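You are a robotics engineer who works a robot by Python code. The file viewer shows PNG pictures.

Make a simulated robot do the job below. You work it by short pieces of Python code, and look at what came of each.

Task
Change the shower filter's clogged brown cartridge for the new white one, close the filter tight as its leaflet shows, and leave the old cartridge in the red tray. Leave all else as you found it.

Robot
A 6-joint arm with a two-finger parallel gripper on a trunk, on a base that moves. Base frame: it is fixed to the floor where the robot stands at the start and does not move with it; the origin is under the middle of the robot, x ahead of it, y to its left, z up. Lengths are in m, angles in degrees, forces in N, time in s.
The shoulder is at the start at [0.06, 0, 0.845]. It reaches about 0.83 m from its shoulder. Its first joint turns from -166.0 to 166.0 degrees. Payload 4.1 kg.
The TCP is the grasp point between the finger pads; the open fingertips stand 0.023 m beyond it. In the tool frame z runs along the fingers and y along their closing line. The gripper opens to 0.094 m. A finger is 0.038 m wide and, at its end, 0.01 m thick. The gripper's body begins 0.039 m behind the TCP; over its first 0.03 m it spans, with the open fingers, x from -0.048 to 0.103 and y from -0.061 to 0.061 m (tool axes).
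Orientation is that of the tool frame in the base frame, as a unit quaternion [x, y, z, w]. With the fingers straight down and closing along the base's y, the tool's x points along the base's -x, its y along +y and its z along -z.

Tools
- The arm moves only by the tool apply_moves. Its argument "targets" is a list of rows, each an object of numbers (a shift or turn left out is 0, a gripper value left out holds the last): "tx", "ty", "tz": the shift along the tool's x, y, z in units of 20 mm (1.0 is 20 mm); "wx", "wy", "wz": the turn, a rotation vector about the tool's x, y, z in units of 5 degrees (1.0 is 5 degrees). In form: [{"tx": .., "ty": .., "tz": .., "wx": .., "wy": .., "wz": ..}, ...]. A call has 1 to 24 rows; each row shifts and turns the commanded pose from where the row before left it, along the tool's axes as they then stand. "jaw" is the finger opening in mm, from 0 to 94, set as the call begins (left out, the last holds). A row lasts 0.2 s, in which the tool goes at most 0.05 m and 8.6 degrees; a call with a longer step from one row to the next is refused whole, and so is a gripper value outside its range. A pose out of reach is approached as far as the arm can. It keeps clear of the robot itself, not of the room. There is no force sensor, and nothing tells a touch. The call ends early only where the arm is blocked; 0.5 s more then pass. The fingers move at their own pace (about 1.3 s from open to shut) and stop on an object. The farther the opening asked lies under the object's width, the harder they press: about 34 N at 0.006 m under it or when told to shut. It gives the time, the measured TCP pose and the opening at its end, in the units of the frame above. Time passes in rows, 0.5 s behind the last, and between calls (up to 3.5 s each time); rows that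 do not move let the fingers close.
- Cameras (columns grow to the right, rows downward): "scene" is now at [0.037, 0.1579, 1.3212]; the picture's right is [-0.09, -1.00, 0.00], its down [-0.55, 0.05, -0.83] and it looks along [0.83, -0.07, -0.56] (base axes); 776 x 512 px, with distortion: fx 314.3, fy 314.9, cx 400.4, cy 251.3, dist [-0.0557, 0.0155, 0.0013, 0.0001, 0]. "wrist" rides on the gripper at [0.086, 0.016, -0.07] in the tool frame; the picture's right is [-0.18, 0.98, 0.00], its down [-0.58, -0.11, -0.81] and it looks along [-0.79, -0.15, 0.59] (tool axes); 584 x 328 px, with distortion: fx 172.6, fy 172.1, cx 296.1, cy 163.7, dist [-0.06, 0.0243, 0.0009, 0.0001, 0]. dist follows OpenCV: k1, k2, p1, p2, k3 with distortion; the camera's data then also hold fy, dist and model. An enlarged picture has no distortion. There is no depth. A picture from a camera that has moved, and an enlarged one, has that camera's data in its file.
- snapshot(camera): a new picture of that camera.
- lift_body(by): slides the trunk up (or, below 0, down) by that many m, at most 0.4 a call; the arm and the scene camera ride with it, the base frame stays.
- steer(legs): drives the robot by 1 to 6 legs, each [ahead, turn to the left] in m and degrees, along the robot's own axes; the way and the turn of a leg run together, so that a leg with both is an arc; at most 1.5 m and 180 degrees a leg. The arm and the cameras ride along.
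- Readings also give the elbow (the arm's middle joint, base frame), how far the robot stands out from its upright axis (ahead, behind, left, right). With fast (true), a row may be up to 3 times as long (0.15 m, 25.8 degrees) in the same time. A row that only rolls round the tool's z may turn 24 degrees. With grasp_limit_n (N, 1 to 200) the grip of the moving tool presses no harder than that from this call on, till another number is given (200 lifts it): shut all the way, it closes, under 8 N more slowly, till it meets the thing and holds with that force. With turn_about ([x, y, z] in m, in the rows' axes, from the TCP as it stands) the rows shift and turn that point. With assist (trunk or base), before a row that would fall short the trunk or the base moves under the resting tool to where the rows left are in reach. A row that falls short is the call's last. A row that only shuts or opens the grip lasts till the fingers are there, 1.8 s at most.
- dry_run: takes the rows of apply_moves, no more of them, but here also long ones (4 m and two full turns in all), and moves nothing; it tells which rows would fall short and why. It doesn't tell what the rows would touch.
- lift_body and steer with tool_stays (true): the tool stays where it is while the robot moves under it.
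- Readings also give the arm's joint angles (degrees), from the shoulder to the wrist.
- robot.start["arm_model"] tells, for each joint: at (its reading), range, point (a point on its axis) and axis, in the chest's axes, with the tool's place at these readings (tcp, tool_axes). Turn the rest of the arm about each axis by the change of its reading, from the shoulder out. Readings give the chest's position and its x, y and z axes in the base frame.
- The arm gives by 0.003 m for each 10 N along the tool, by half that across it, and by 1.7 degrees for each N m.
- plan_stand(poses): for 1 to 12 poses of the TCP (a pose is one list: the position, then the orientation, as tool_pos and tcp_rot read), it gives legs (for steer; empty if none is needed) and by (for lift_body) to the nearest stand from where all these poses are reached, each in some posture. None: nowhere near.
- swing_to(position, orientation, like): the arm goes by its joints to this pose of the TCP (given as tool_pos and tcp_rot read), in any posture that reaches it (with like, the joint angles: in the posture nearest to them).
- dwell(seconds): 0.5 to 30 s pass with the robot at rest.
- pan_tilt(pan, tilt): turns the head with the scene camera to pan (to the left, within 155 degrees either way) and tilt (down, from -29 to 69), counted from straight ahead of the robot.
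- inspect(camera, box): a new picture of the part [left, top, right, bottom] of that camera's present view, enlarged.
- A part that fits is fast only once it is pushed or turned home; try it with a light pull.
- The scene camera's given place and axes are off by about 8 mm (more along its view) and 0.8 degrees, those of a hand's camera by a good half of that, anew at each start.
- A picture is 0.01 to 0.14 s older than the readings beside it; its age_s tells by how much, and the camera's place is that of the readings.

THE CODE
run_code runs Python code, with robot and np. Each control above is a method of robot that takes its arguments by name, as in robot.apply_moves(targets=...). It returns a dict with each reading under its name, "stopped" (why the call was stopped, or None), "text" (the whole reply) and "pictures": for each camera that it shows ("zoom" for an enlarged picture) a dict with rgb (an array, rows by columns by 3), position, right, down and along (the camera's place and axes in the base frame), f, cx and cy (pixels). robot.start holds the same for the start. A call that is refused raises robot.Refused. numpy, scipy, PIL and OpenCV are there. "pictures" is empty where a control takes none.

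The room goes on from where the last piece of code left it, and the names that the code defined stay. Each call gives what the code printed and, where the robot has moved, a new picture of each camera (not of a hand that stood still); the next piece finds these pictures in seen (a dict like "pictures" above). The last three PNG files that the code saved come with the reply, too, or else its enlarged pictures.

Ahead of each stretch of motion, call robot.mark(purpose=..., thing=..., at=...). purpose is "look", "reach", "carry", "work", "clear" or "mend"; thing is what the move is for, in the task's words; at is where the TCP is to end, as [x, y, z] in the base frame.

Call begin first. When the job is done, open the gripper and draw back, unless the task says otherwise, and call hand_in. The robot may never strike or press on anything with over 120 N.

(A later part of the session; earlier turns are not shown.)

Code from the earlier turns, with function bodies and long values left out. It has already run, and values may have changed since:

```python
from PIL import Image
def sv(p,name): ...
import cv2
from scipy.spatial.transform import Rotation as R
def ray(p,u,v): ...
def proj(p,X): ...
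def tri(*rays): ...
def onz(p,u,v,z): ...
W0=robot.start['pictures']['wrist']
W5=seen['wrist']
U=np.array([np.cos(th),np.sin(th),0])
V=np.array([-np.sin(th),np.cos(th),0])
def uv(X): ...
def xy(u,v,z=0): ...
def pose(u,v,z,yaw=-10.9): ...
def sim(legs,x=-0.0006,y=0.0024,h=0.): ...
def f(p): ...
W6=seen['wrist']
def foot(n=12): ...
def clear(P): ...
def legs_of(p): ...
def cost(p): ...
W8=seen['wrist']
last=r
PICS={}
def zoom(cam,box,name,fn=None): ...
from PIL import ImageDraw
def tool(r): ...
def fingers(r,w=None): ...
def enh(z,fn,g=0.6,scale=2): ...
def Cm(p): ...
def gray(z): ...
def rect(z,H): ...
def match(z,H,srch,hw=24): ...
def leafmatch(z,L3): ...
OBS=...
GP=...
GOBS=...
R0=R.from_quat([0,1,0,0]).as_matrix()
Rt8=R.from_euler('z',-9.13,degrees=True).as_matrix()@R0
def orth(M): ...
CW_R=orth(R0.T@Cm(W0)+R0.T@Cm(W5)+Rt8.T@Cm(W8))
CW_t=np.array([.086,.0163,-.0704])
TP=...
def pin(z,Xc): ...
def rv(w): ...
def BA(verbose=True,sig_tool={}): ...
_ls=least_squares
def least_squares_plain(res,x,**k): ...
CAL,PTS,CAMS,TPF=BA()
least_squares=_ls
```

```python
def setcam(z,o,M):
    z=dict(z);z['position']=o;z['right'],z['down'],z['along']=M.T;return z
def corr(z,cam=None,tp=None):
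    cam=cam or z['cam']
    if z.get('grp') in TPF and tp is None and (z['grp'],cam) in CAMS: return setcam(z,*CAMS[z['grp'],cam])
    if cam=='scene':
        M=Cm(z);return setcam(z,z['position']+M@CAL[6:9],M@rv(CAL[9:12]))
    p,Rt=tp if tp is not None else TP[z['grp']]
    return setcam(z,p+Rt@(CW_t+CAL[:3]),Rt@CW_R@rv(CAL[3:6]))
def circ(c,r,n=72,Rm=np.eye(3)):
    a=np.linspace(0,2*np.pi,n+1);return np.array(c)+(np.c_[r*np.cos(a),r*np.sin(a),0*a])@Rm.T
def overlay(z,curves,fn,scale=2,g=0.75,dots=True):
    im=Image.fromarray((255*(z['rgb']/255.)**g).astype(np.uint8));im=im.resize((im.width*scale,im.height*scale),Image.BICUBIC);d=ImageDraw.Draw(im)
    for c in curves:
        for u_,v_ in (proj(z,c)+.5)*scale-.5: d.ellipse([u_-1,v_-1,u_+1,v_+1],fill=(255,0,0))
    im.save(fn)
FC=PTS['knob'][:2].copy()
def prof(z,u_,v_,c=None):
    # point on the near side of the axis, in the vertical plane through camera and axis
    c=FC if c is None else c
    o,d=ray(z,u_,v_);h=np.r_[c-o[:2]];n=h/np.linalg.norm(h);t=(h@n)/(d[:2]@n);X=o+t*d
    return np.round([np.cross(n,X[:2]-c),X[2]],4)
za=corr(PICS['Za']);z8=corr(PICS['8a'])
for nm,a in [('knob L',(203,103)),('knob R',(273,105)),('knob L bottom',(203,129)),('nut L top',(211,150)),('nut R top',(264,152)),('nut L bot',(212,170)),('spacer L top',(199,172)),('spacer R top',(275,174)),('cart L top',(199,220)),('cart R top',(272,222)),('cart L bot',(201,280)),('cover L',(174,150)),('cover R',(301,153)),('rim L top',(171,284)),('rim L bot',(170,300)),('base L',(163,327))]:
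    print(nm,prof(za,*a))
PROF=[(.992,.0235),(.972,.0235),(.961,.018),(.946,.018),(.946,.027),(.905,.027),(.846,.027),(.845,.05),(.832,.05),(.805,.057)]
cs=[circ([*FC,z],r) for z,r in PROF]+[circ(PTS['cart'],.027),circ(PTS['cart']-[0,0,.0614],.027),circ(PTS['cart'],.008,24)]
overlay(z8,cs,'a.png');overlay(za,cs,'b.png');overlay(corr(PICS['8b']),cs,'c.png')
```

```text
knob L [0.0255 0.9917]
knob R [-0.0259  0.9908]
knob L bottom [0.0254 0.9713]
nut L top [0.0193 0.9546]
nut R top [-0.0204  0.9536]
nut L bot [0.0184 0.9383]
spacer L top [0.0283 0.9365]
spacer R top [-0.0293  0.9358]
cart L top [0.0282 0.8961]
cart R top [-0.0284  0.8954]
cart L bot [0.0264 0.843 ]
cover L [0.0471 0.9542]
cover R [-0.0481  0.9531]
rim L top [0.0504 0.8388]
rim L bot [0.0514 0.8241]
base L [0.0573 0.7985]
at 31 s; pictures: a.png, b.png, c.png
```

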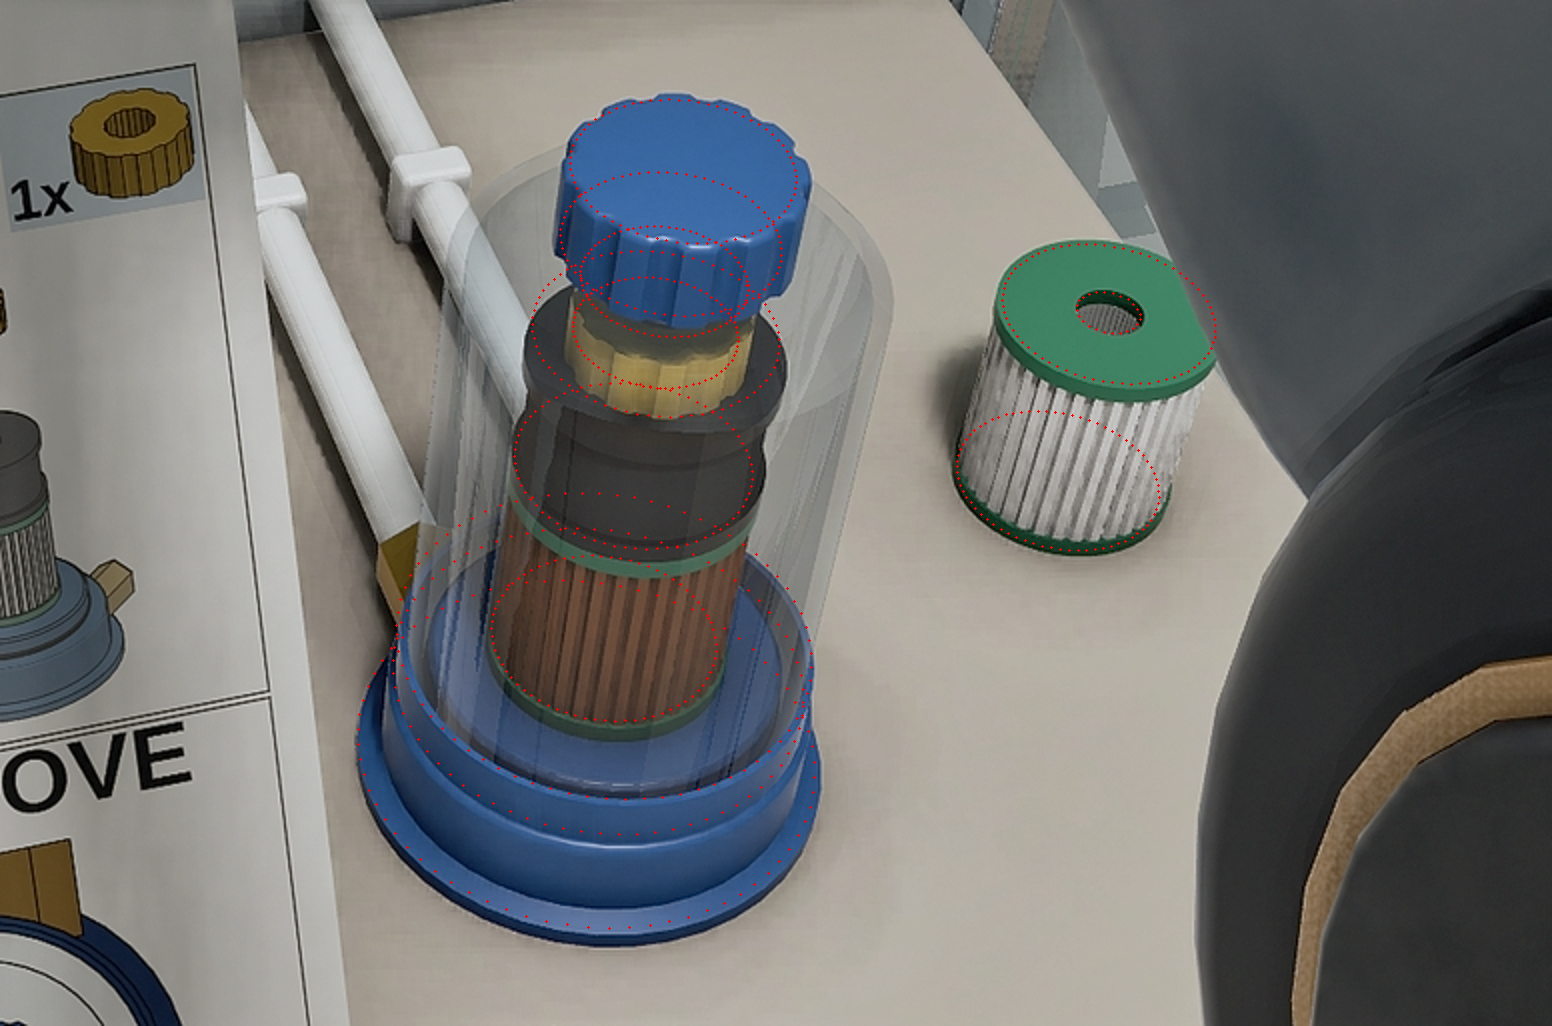

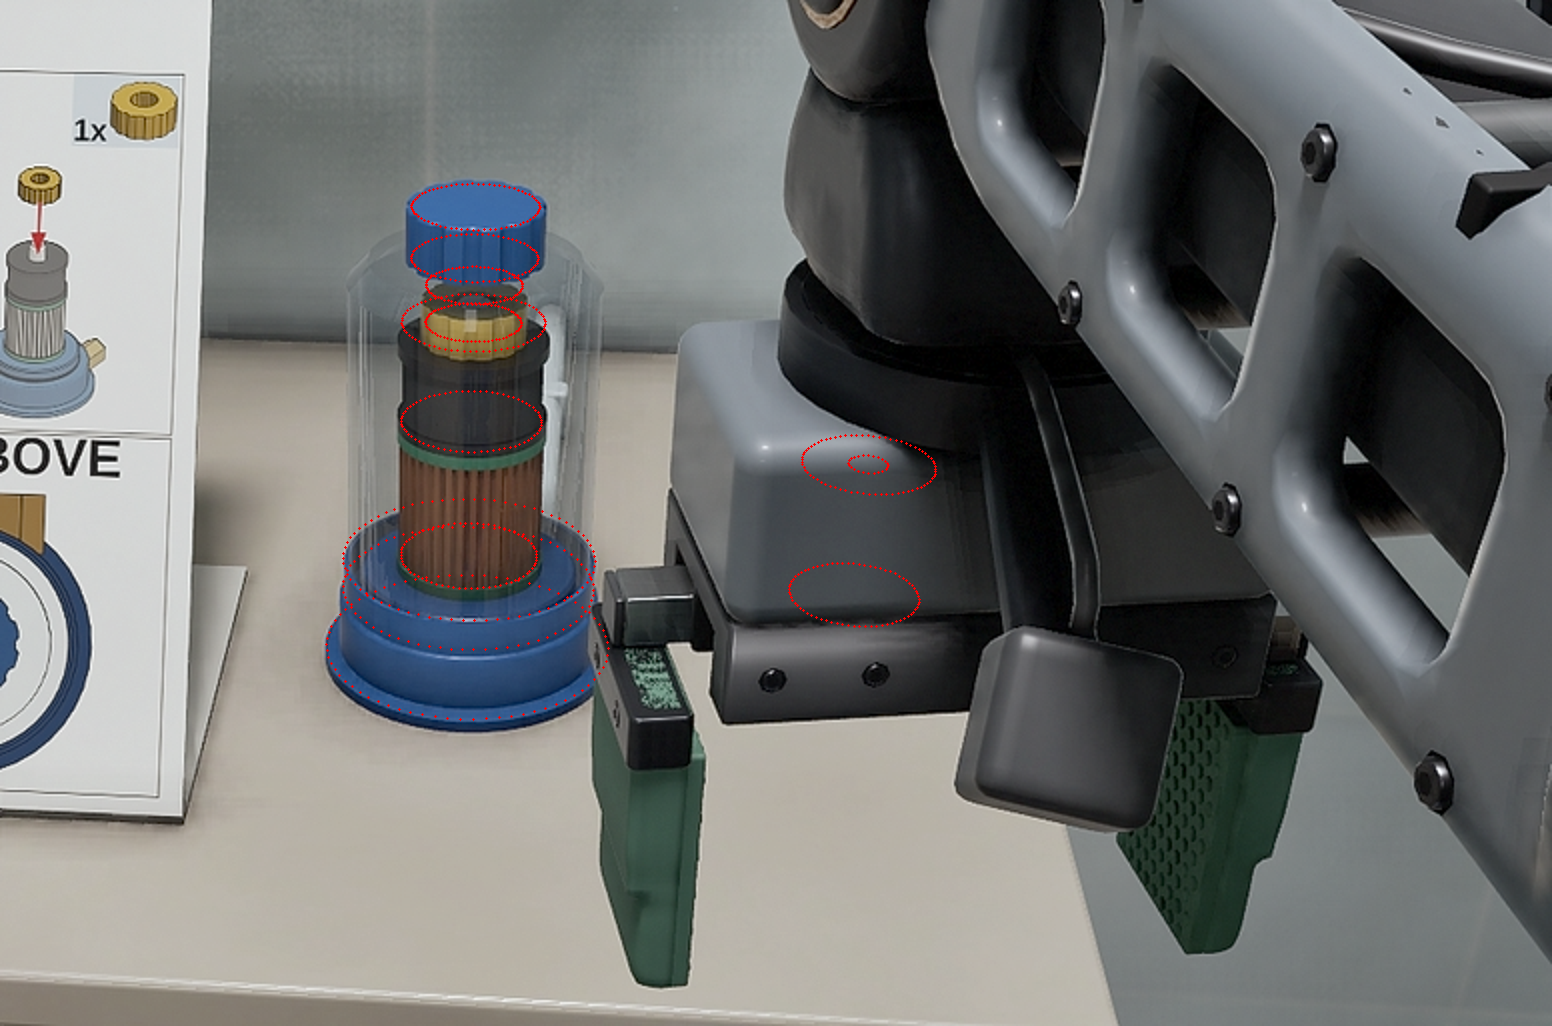

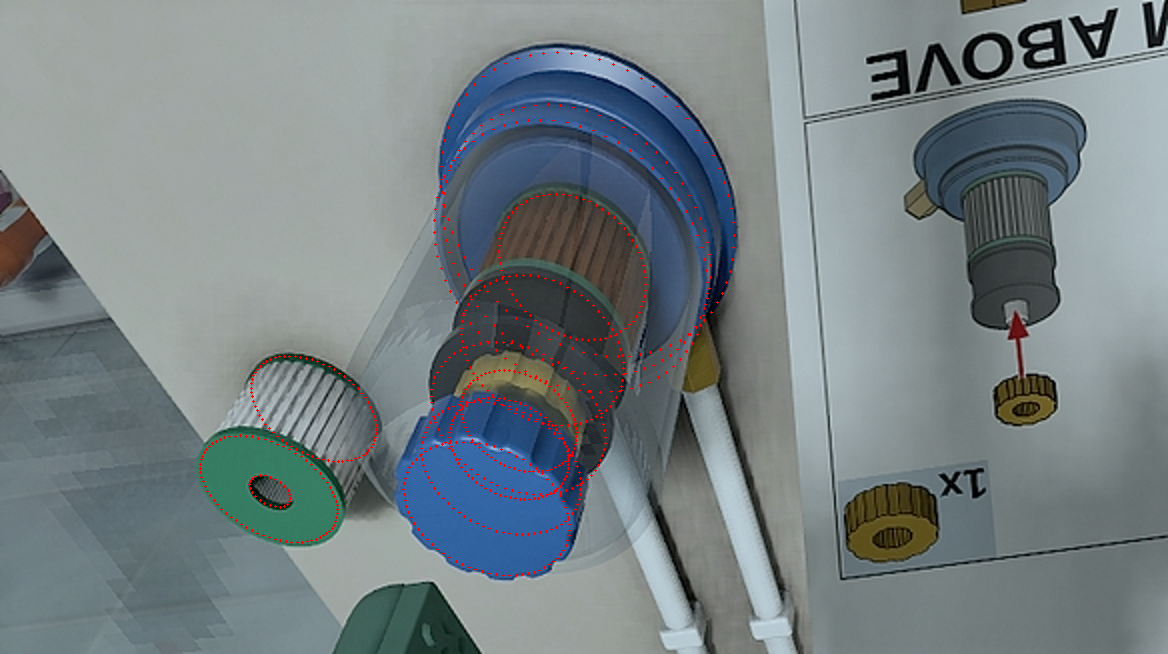

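```python
from scipy.spatial.transform import Slerp
def Ry(yaw,tilt=0.):
    # tool down, yaw about the vertical in room axes (0: closing along the shelf, camera toward the robot); tilt leans the fingers toward the wall
    return (R.from_euler('z',yaw-10.9,degrees=True)*R.from_euler('y',-tilt,degrees=True)).as_matrix()@R0
CMD=[TPF['C'][0].copy(),TPF['C'][1].copy()]
def make_rows(wps,v=0.15,acc=0.35,blend=0.03,wmax=35.,hold=0,pre=0):
    Ps=[CMD[0]]+[np.array(w[0],float) for w in wps];Rs=[CMD[1]]
    for w in wps: Rs.append(w[1] if len(w)>1 and w[1] is not None else Rs[-1])
    n=len(Ps);ang=[np.degrees(R.from_matrix(Rs[i].T@Rs[i+1]).magnitude()) for i in range(n-1)]
    ln=[max(np.linalg.norm(Ps[i+1]-Ps[i]),ang[i]/wmax*v,1e-6) for i in range(n-1)];S=np.r_[0,np.cumsum(ln)]
    sl=Slerp(S,R.from_matrix(np.array(Rs)));PA=np.array(Ps)
    lin=lambda s:np.array([np.interp(s,S,PA[:,k]) for k in range(3)])
    bl=list(blend) if hasattr(blend,'__len__') else [blend]*(n-2)
    def at(s):
        for i in range(1,n-1):
            b=min(bl[i-1],ln[i-1]/2,ln[i]/2)
            if abs(s-S[i])<b:
                t=(s-S[i]+b)/(2*b);return (1-t)**2*lin(S[i]-b)+2*t*(1-t)*PA[i]+t*t*lin(S[i]+b)
        return lin(s)
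    Lt=S[-1];vv=min(v,np.sqrt(acc*Lt));T=Lt/vv+vv/acc;N=max(1,int(np.ceil(T/.2)));ta=vv/acc
    def sof(t): return .5*acc*t*t if t<ta else (Lt-.5*acc*(T-t)**2 if t>T-ta else .5*vv*ta+vv*(t-ta))
    rows=[dict(tx=0.) for _ in range(pre)];p,Rt=CMD;poses=[(p,Rt)]*pre
    for i in range(1,N+1):
        s=min(Lt,sof(T*i/N));q=at(s);Rq=sl(s).as_matrix()
        t=Rt.T@(q-p)/.02;w=np.degrees(R.from_matrix(Rt.T@Rq).as_rotvec())/5
        rows.append(dict(zip(('tx','ty','tz','wx','wy','wz'),[round(float(a),5) for a in (*t,*w)])));p,Rt=q,Rq;poses.append((p,Rt))
    rows+= [dict(tx=0.) for _ in range(hold)];poses+=[(p,Rt)]*hold
    return rows,poses
def report(r):
    p,Rt=tool(r);e=R.from_matrix(Rt.as_matrix()@CMD[1].T).as_rotvec()
    print('t',r['time_s'],'cmd',CMD[0],'uv',uv(CMD[0]),'meas-cmd mm',((p-CMD[0])*1e3).round(1),'deg',np.degrees(e).round(2),'jaw',r['gripper_width'],'q',r['joint angles'],'chest z',r['chest position'][2],'stopped',r['stopped'])
def go(wps,jaw=None,limit=None,**k):
    global last
    rows,poses=make_rows(wps,**k);assert len(rows)<=48
    for i in range(0,len(rows),24):
        kw={}
        if jaw is not None: kw['jaw']=jaw
        if limit is not None: kw['grasp_limit_n']=limit
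        r=robot.apply_moves(targets=rows[i:i+24],**kw);last=r
        if r['stopped']:
            print(r['text']);CMD[0],CMD[1]=np.array(r['tool_pos']),tool(r)[1].as_matrix();return r
        CMD[0],CMD[1]=poses[min(i+24,len(rows))-1]
    report(r);return r
def grip(jaw,limit=None):
    global last
    kw={} if limit is None else {'grasp_limit_n':limit}
    last=robot.apply_moves(targets=[dict(tx=0.)],jaw=jaw,**kw);report(last);return last
def mark(p,t,at): robot.mark(purpose=p,thing=t,at=[round(float(a),4) for a in at])
def F(z): return np.array([FC[0],FC[1],z])
wps=[(F(1.15),Ry(0)),(F(1.05),)]
rows,_=make_rows(wps,blend=.05);print(len(rows),robot.dry_run(targets=rows)['text'])
mark('reach','filter cover',F(.996))
go(wps,jaw=76,blend=.05)
```

```text
11 every row is in reach
t 33.4 cmd [0.8859 0.0334 1.05  ] uv [0.8636 0.2003 1.05  ] meas-cmd mm [ 1.2  1.2 -1.9] deg [ 0.    0.   -0.24] jaw 0.0761 q [15.1, 13.8, 0.0, 89.8, 0.0, 76.5, -13.2] chest z 0.9745 stopped None
at 33 s; pictures: scene, wrist
```

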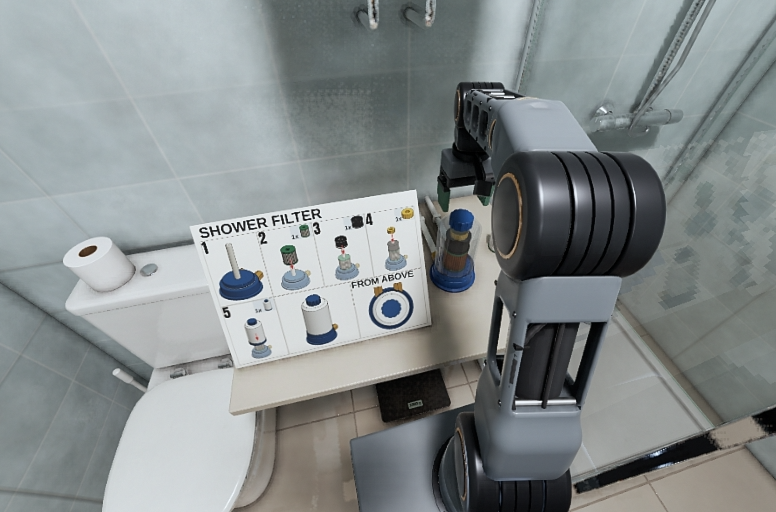

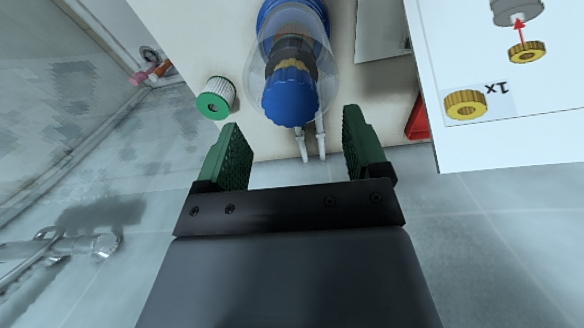

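```python
def snapz(cam,box,name,grp=None):
    z=zoom(cam,box,name);z['grp']=grp or name[0];z['tp']=(CMD[0].copy(),CMD[1].copy());return z
def boxof(cam,X,rad):
    p=robot.snapshot(camera=cam)['pictures'][cam];X=np.array(X,float)
    q=proj(p,X+rad*np.array([[1,0,0],[-1,0,0],[0,1,0],[0,-1,0],[0,0,1],[0,0,-1]]));h,w=p['rgb'].shape[:2]
    return [max(0,q[:,0].min()),max(0,q[:,1].min()),min(w,q[:,0].max()),min(h,q[:,1].max())]
def cc(z): return corr(z,tp=z['tp']) if z['cam']=='wrist' else corr(z)
Da=snapz('wrist',[235,40,350,140],'Da');Db=snapz('wrist',[360,50,470,180],'Db');Dc=snapz('wrist',[180,65,255,130],'Dc');Dd=snapz('scene',[415,170,505,295],'Dd')
PROF=[(.992,.025),(.970,.025),(.953,.0195),(.937,.028),(.902,.028),(.841,.028),(.844,.051),(.829,.051),(.805,.058)]
overlay(cc(Da),[circ([*FC,z],r) for z,r in PROF],'a.png');enh(Db,'b.png',.8)
overlay(cc(Dc),[circ(PTS['cart'],.028),circ(PTS['cart'],.008,24)],'c.png')
```

```text
at 33 s; pictures: a.png, b.png, c.png
```

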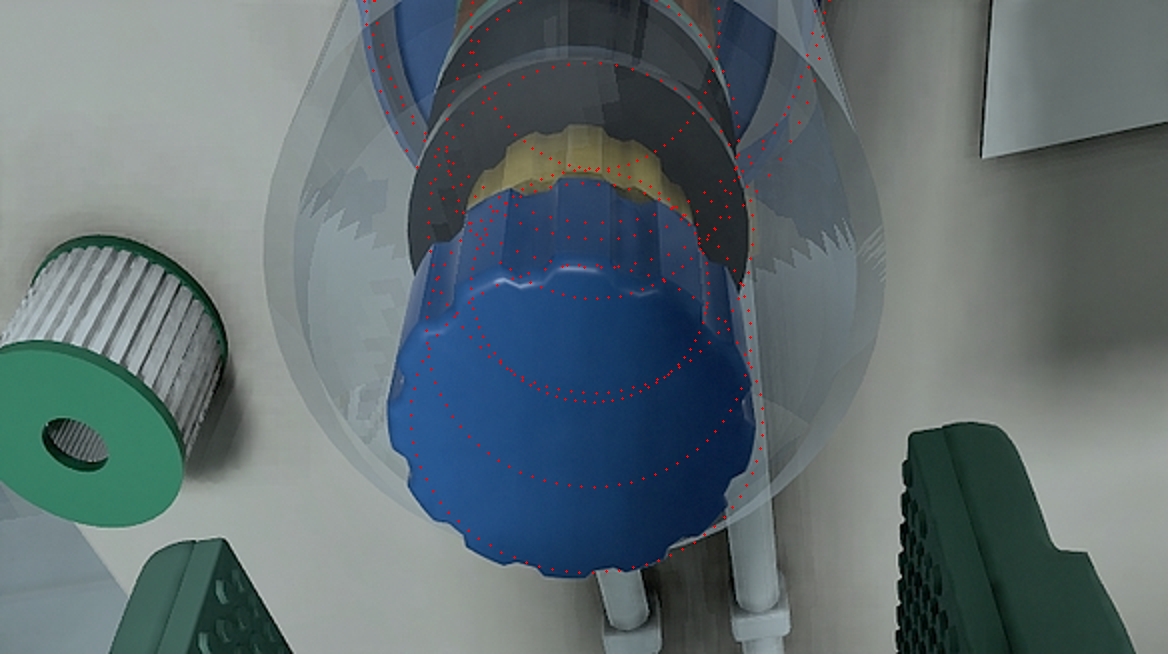

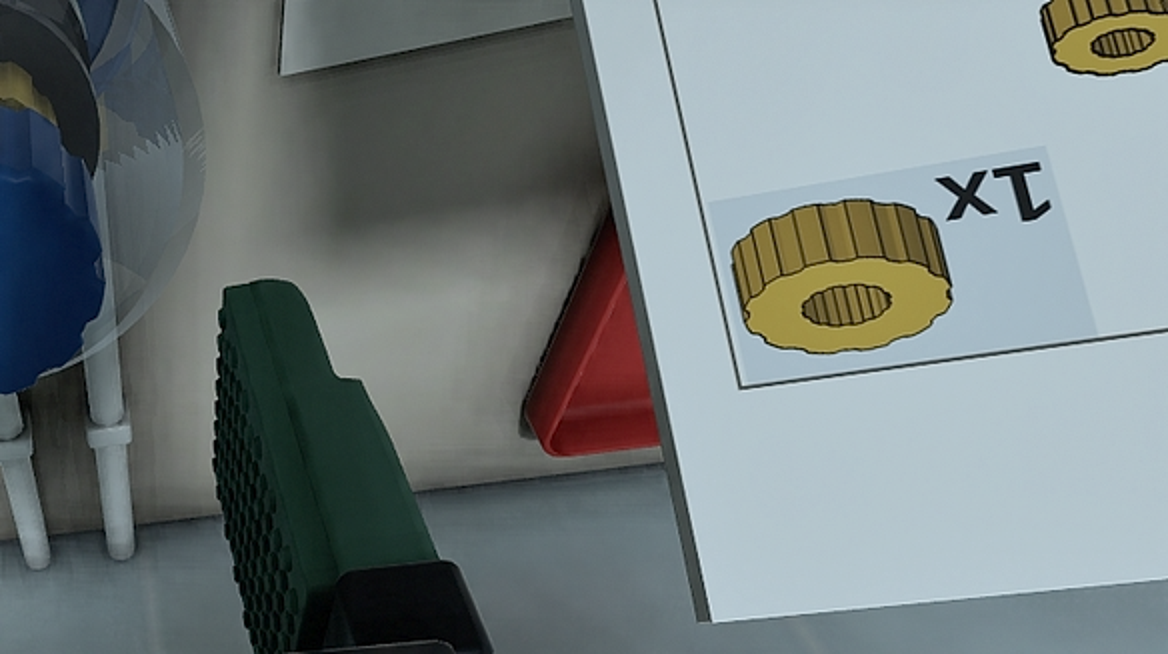

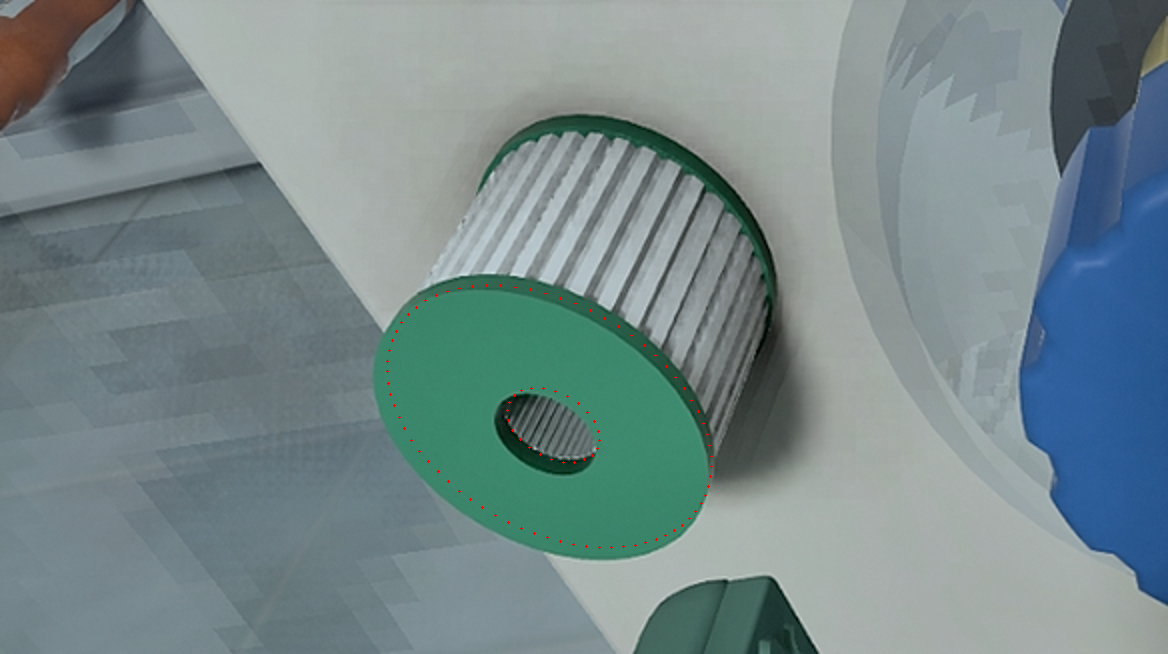

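```python
zb=cc(Db)
for a in [(548,457),(527,415),(610,205),(660,445)]:
    print([uv(onz(zb,a[0]/2,a[1]/2,z)) for z in (.8,.825)])
print('leaf foot',uv(onz(zb,140,37,.803)),'wall',uv(onz(zb,250,241,.8)))
FCc=FC-0.0012*V[:2]
def G(z,du=0,dv=0): return np.array([FCc[0],FCc[1],z])+du*U+dv*V
go([(G(.9975),)],jaw=70,v=.1)
grip(0)
Ea=snapz('scene',[415,170,505,295],'Ea');enh(Ea,'a.png',.8)
Eb=snapz('wrist',[220,20,370,190],'Eb');enh(Eb,'b.png',.7)
```

```text
[array([1.1546, 0.4625, 0.8   ]), array([1.1253, 0.444 , 0.825 ])]
[array([1.1191, 0.441 , 0.8   ]), array([1.0925, 0.4241, 0.825 ])]
[array([1.0008, 0.4369, 0.8   ]), array([0.9833, 0.4203, 0.825 ])]
[array([1.1555, 0.5192, 0.8   ]), array([1.1262, 0.4963, 0.825 ])]
leaf foot [0.9232 0.298  0.803 ] wall [1.1715 0.4425 0.8   ]
t 34.9 cmd [0.8856 0.0322 0.9975] uv [0.8636 0.1991 0.9975] meas-cmd mm [-0.6  0.1 -0.3] deg [ 0.    0.   -0.24] jaw 0.0698 q [15.5, 15.7, 0.0, 96.1, 0.0, 68.2, -13.5] chest z 0.9745 stopped None
t 36.1 cmd [0.8856 0.0322 0.9975] uv [0.8636 0.1991 0.9975] meas-cmd mm [ 0.4  0.  -1.6] deg [ 0.    0.   -0.24] jaw 0.0507 q [15.5, 15.7, 0.0, 96.1, 0.1, 68.2, -13.5] chest z 0.9745 stopped None
at 36 s; pictures: scene, wrist, a.png, b.png
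```

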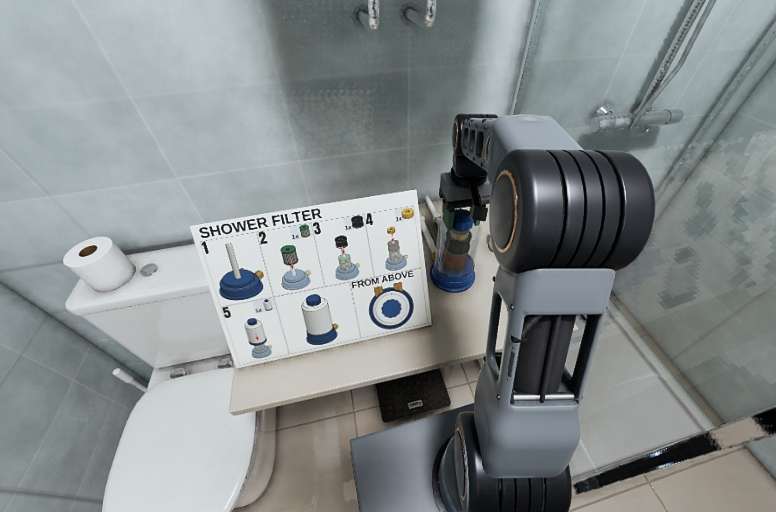

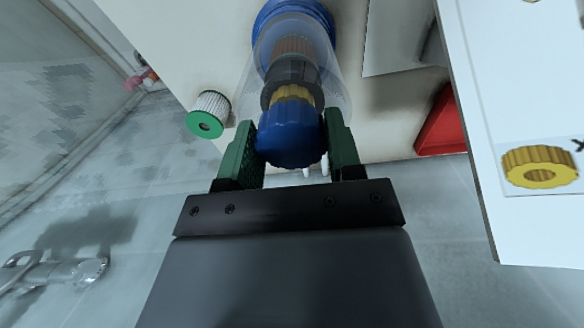

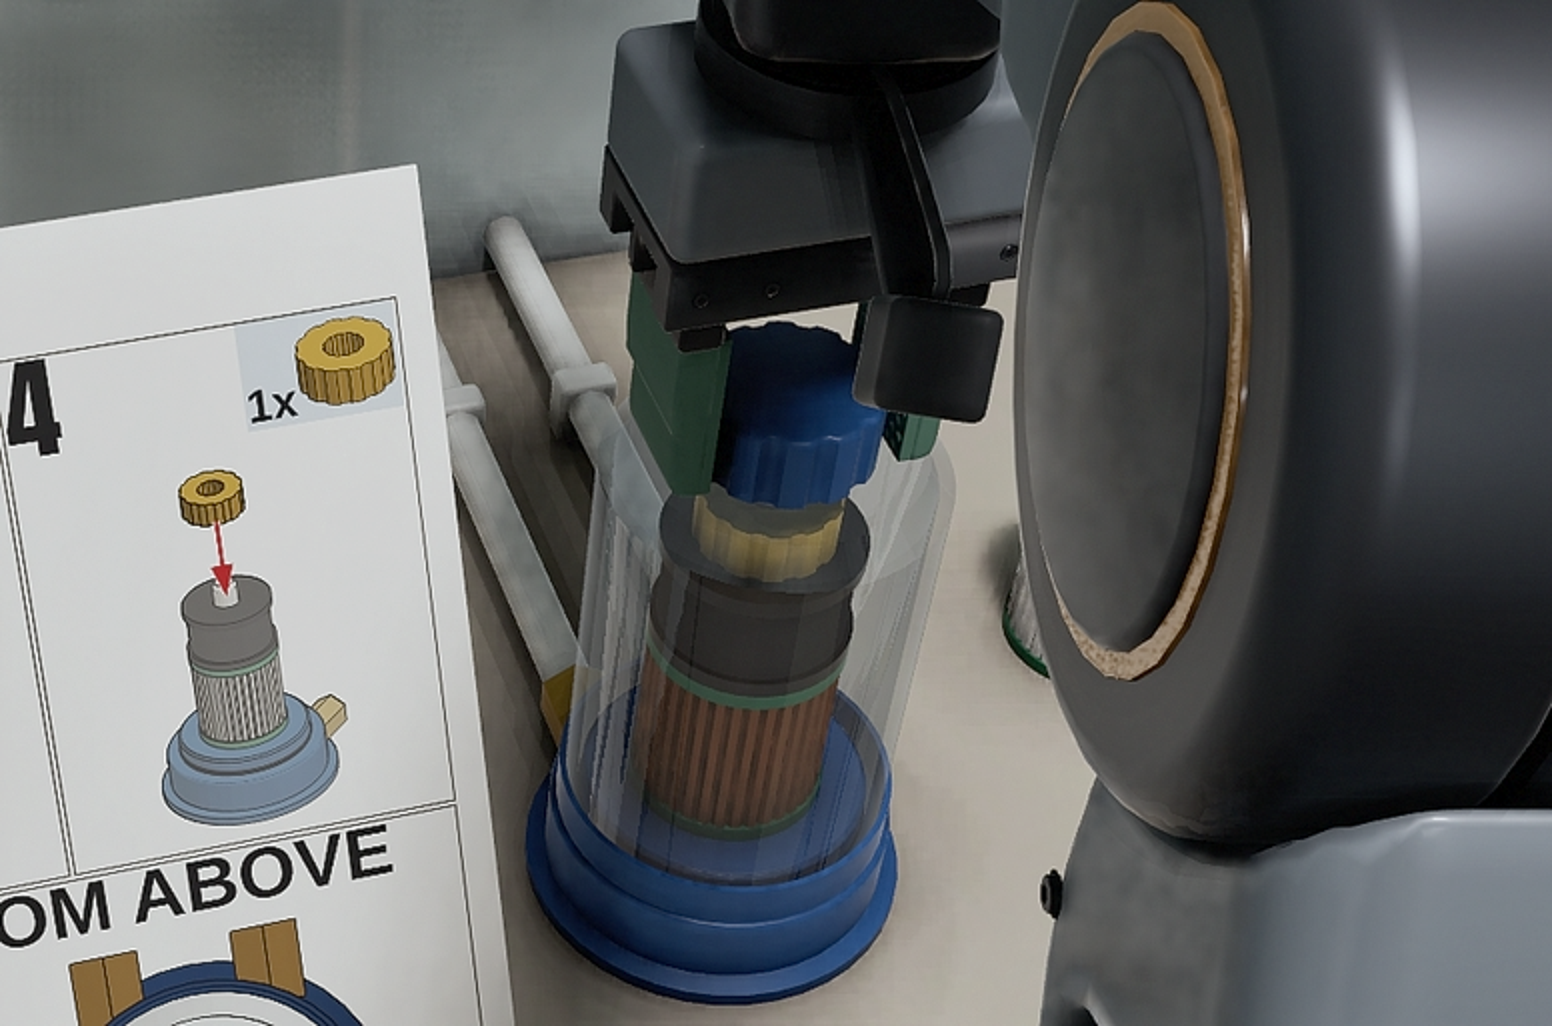

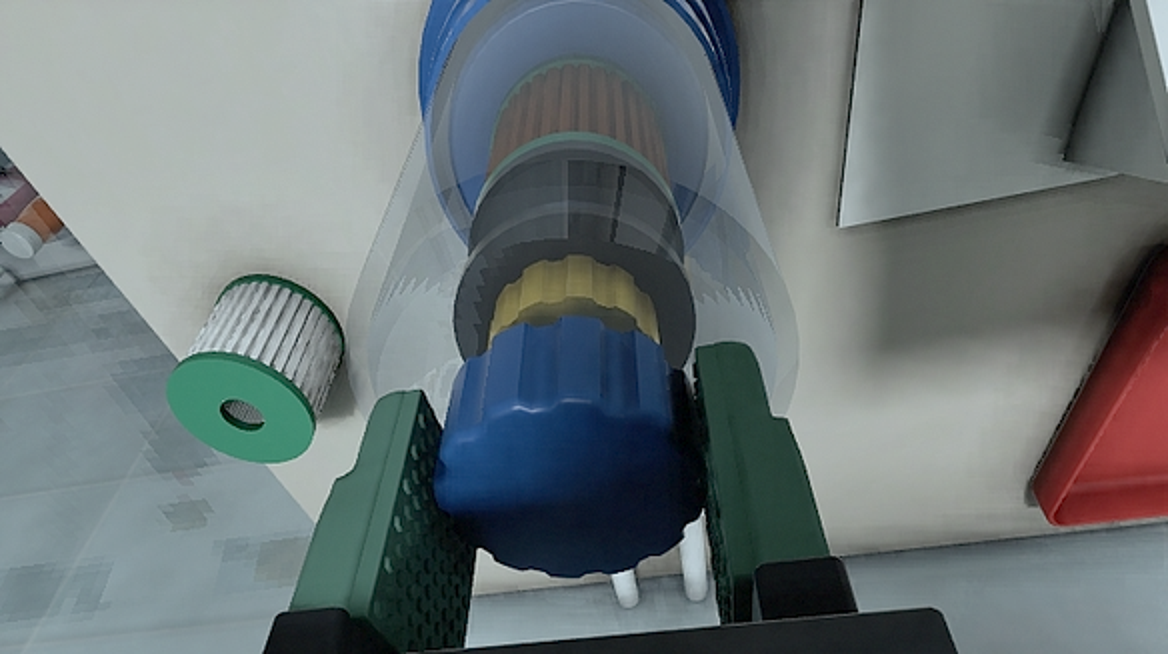

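```python
mark('work','filter cover',G(1.0045))
go([(G(1.0045),)],v=.02)
Fa=snapz('scene',[415,170,505,295],'Fa');enh(Fa,'a.png',.8)
Fb=snapz('wrist',[220,20,370,190],'Fb');enh(Fb,'b.png',.7)
def shift(a,b,box):
    x0,y0,x1,y1=box;A=gray(a).astype(np.float32);B=gray(b).astype(np.float32);s=25
    X0,Y0=max(0,x0-s),max(0,y0-s)
    c=cv2.matchTemplate(B[Y0:y1+s,X0:x1+s],A[y0:y1,x0:x1],cv2.TM_CCOEFF_NORMED);j,k=np.unravel_index(c.argmax(),c.shape)
    try:
        dx=.5*(c[j,k-1]-c[j,k+1])/(c[j,k-1]-2*c[j,k]+c[j,k+1]);dy=.5*(c[j-1,k]-c[j+1,k])/(c[j-1,k]-2*c[j,k]+c[j+1,k])
    except IndexError: dx=dy=0
    return np.round([X0+k+dx-x0,Y0+j+dy-y0,c.max()],2)
print('gripper',shift(Ea,Fa,(330,110,410,165)),'knob',shift(Ea,Fa,(365,205,435,258)),'base',shift(Ea,Fa,(300,475,420,505)),'rim',shift(Ea,Fa,(320,425,400,465)))
```

```text
t 36.9 cmd [0.8856 0.0322 1.0045] uv [0.8636 0.1991 1.0045] meas-cmd mm [ 0.5  0.  -8.5] deg [ 0.    0.   -0.24] jaw 0.0507 q [15.4, 15.5, 0.0, 96.2, 0.0, 68.4, -13.5] chest z 0.9742 stopped None
gripper [-0.18 -0.27  0.97] knob [ 0.19 -0.03  0.99] base [0.23 0.14 0.99] rim [-0.02  0.08  0.98]
at 37 s; pictures: scene, wrist, a.png, b.png
```

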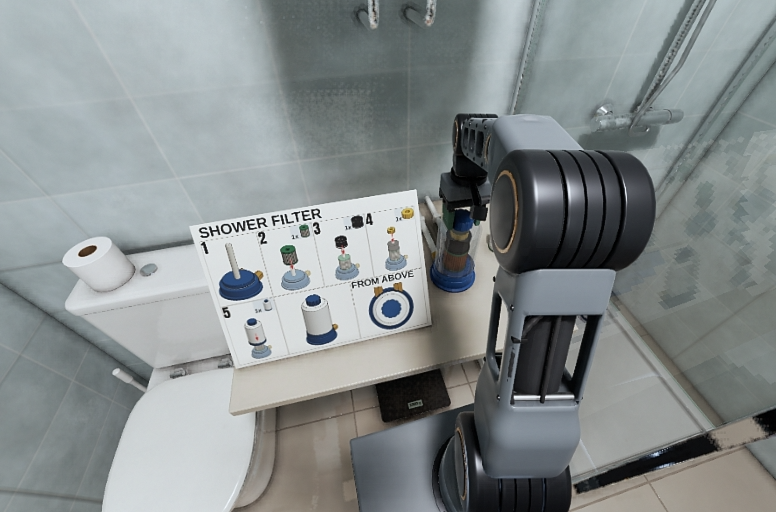

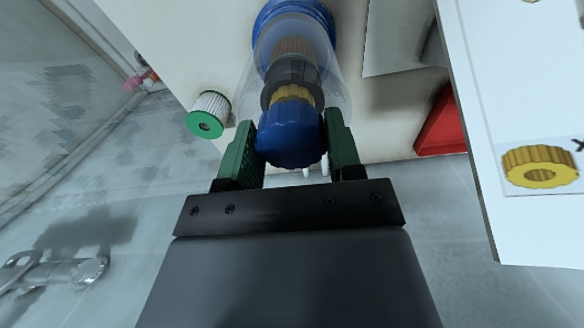

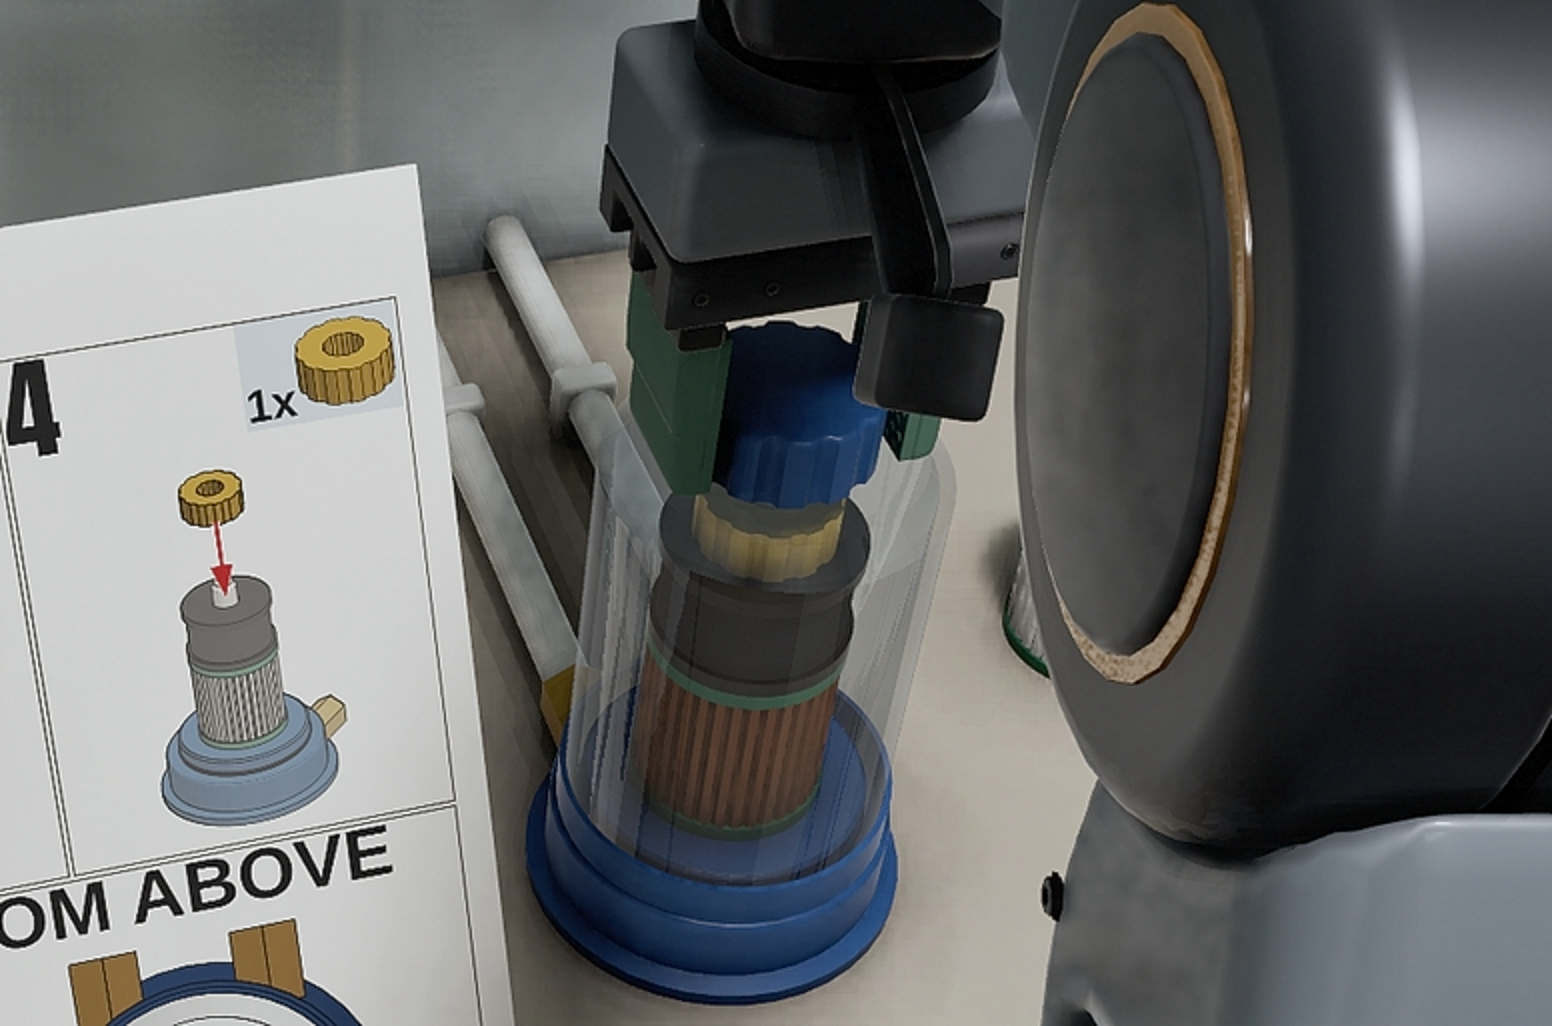

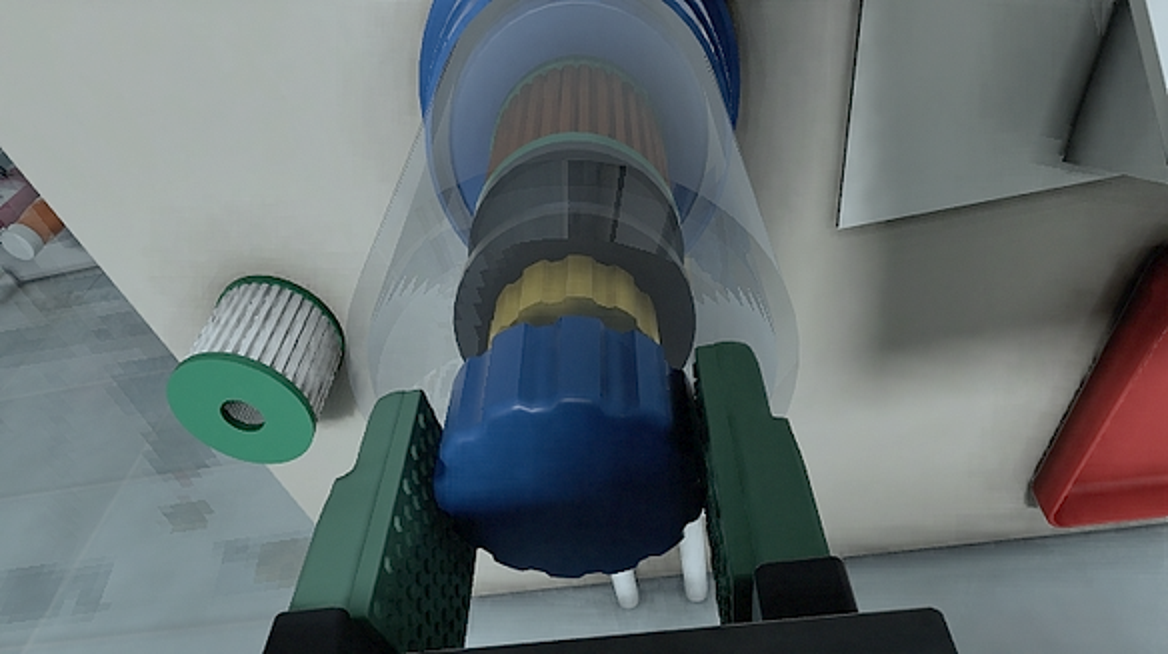

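```python
mark('work','filter cover',G(.9995))
go([(G(.9995),Ry(0)),(G(.9995),Ry(20))],v=.03,wmax=25,blend=.003)
Ga=snapz('scene',[415,170,505,295],'Ga');enh(Ga,'a.png',.8)
Gb=snapz('wrist',[220,20,370,190],'Gb');enh(Gb,'b.png',.7)
print('knob in hand',shift(Eb,Gb,(235,155,335,220)),'base',shift(Ea,Ga,(300,475,420,505)),'rim',shift(Ea,Ga,(320,425,400,465)))
```

```text
t 38.5 cmd [0.8856 0.0322 0.9995] uv [0.8636 0.1991 0.9995] meas-cmd mm [ 0.7  0.4 -2.2] deg [-0.02  0.23 -0.5 ] jaw 0.0507 q [15.3, 15.6, 0.0, 96.1, -0.1, 68.4, -33.2] chest z 0.9745 stopped None
knob in hand [-0.23 -0.24  0.68] base [0.42 0.25 0.98] rim [-0.09  0.19  0.94]
at 38 s; pictures: scene, wrist, a.png, b.png
```

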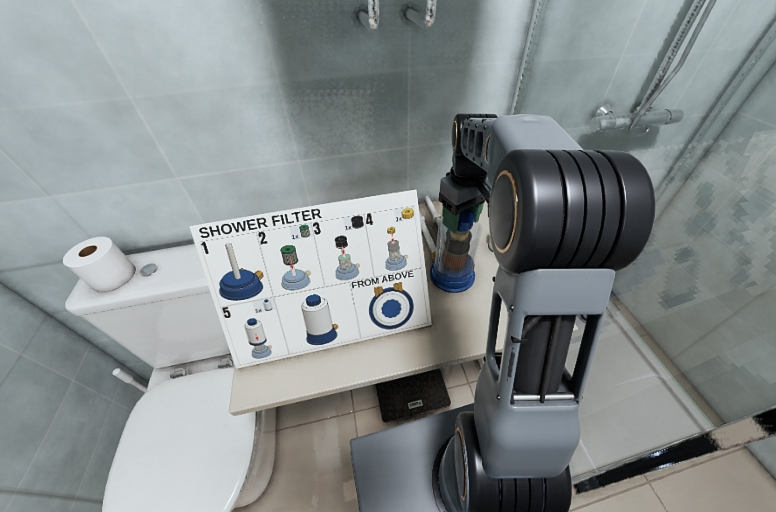

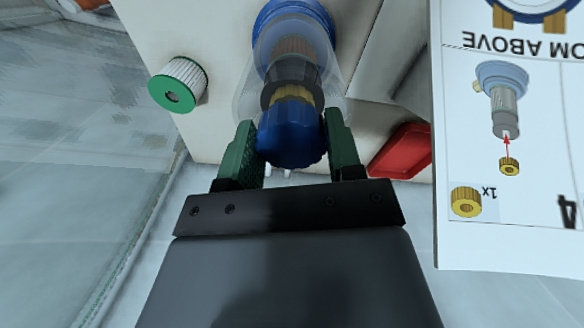

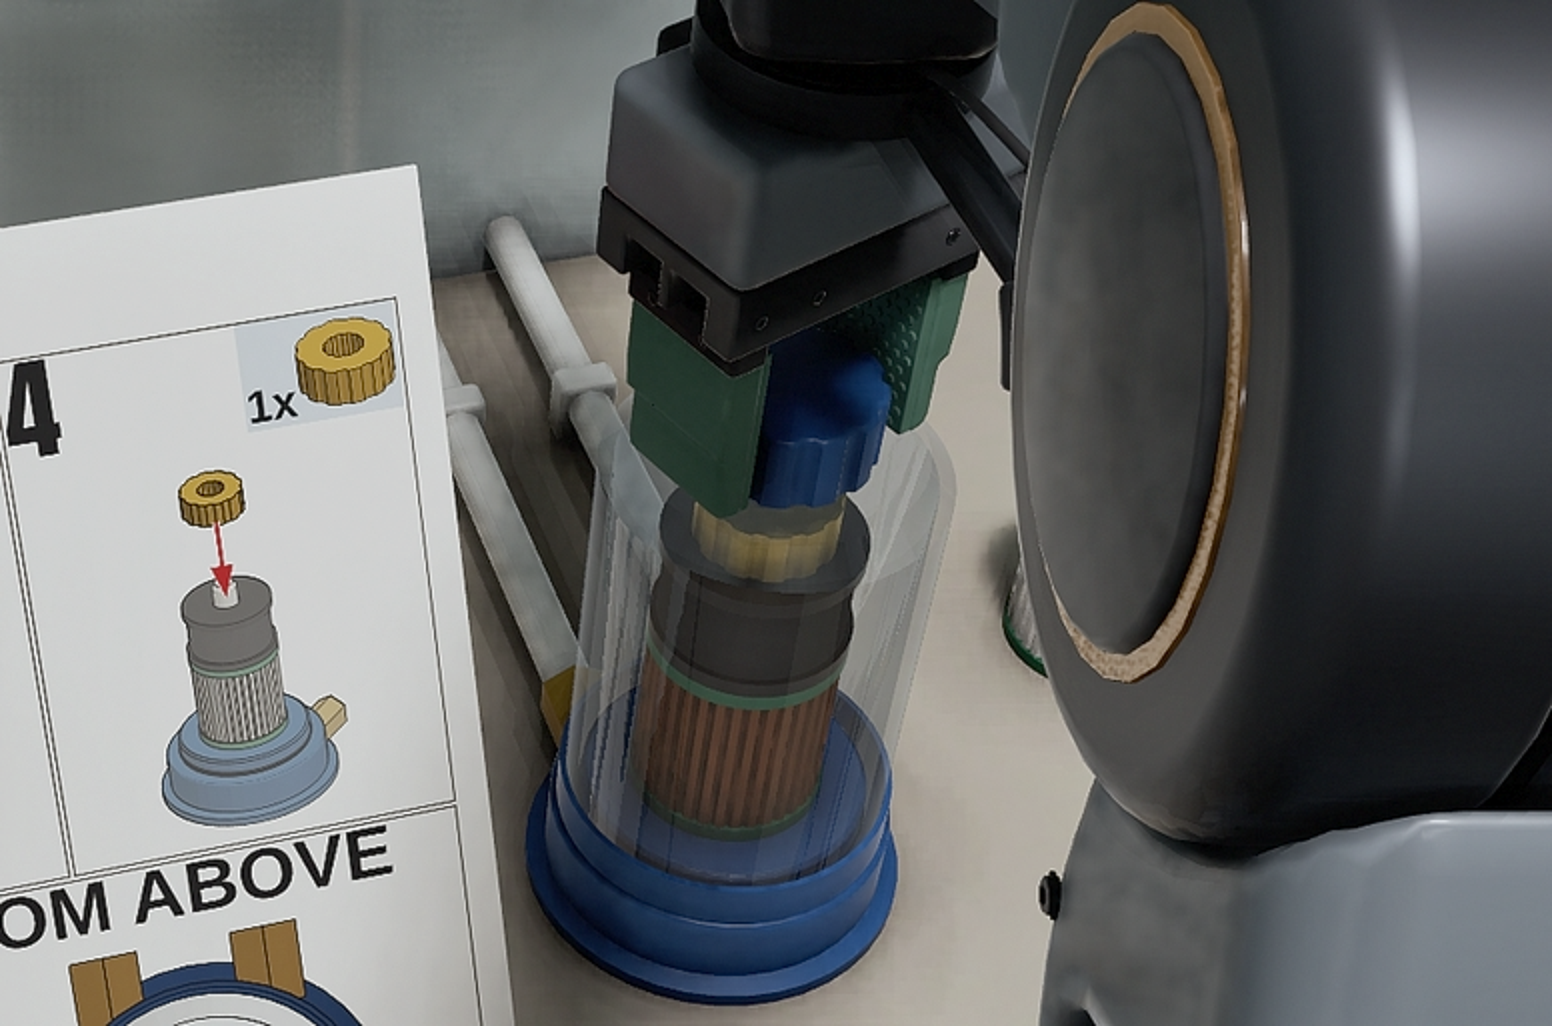

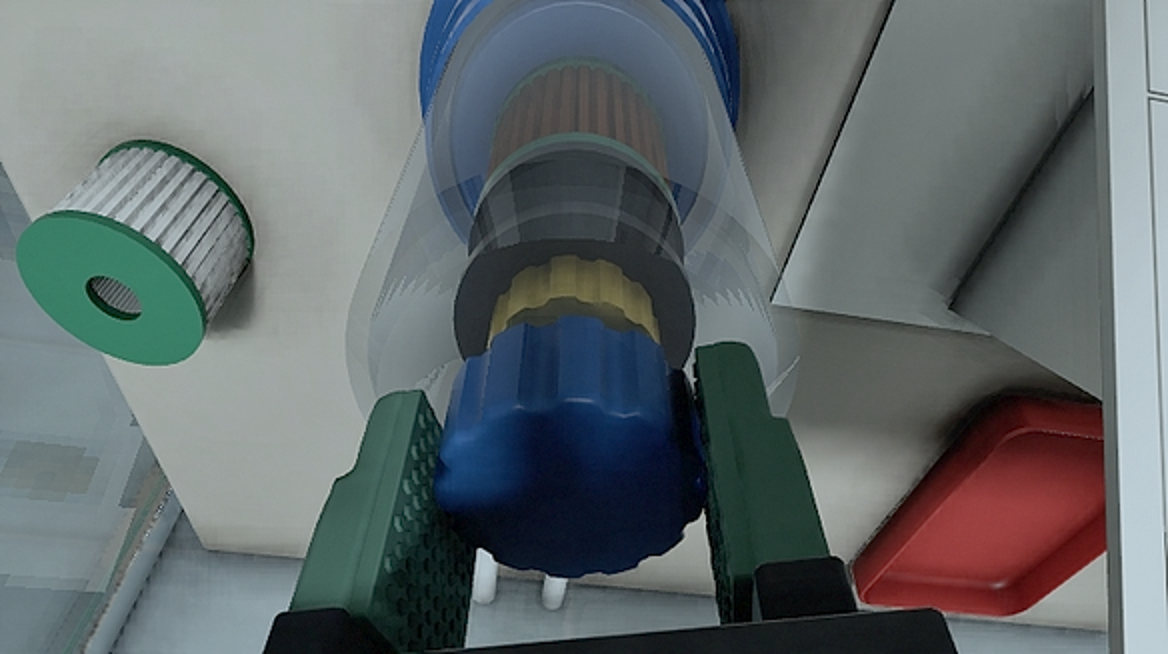

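```python
def yawerr(r): return np.degrees(R.from_matrix(tool(r)[1].as_matrix()@CMD[1].T).as_rotvec())[2]
def zerr(r): return (r['tool_pos'][2]-CMD[0][2])*1e3
r=go([(G(1.0005),Ry(55))],v=.03,wmax=35)
Ha=snapz('scene',[415,170,505,295],'Ha');enh(Ha,'a.png',.8)
Hb=snapz('wrist',[220,20,370,190],'Hb');enh(Hb,'b.png',.7)
print('knob in hand',shift(Eb,Hb,(235,155,335,220)),'base',shift(Ea,Ha,(300,475,420,505)),'rim',shift(Ea,Ha,(320,425,400,465)),'spacer from hand',shift(Eb,Hb,(235,50,340,100)))
```

```text
t 40.0 cmd [0.8856 0.0322 1.0005] uv [0.8636 0.1991 1.0005] meas-cmd mm [ 0.8  2.1 -3.2] deg [ 0.02  0.26 -0.2 ] jaw 0.0507 q [15.3, 15.6, 0.0, 96.2, -0.1, 68.4, -68.3] chest z 0.9745 stopped None
knob in hand [18.34 19.84  0.37] base [ 0.03 -0.07  0.99] rim [ 0.3  -0.09  0.93] spacer from hand [0.08 0.03 0.69]
at 40 s; pictures: scene, wrist, a.png, b.png
```

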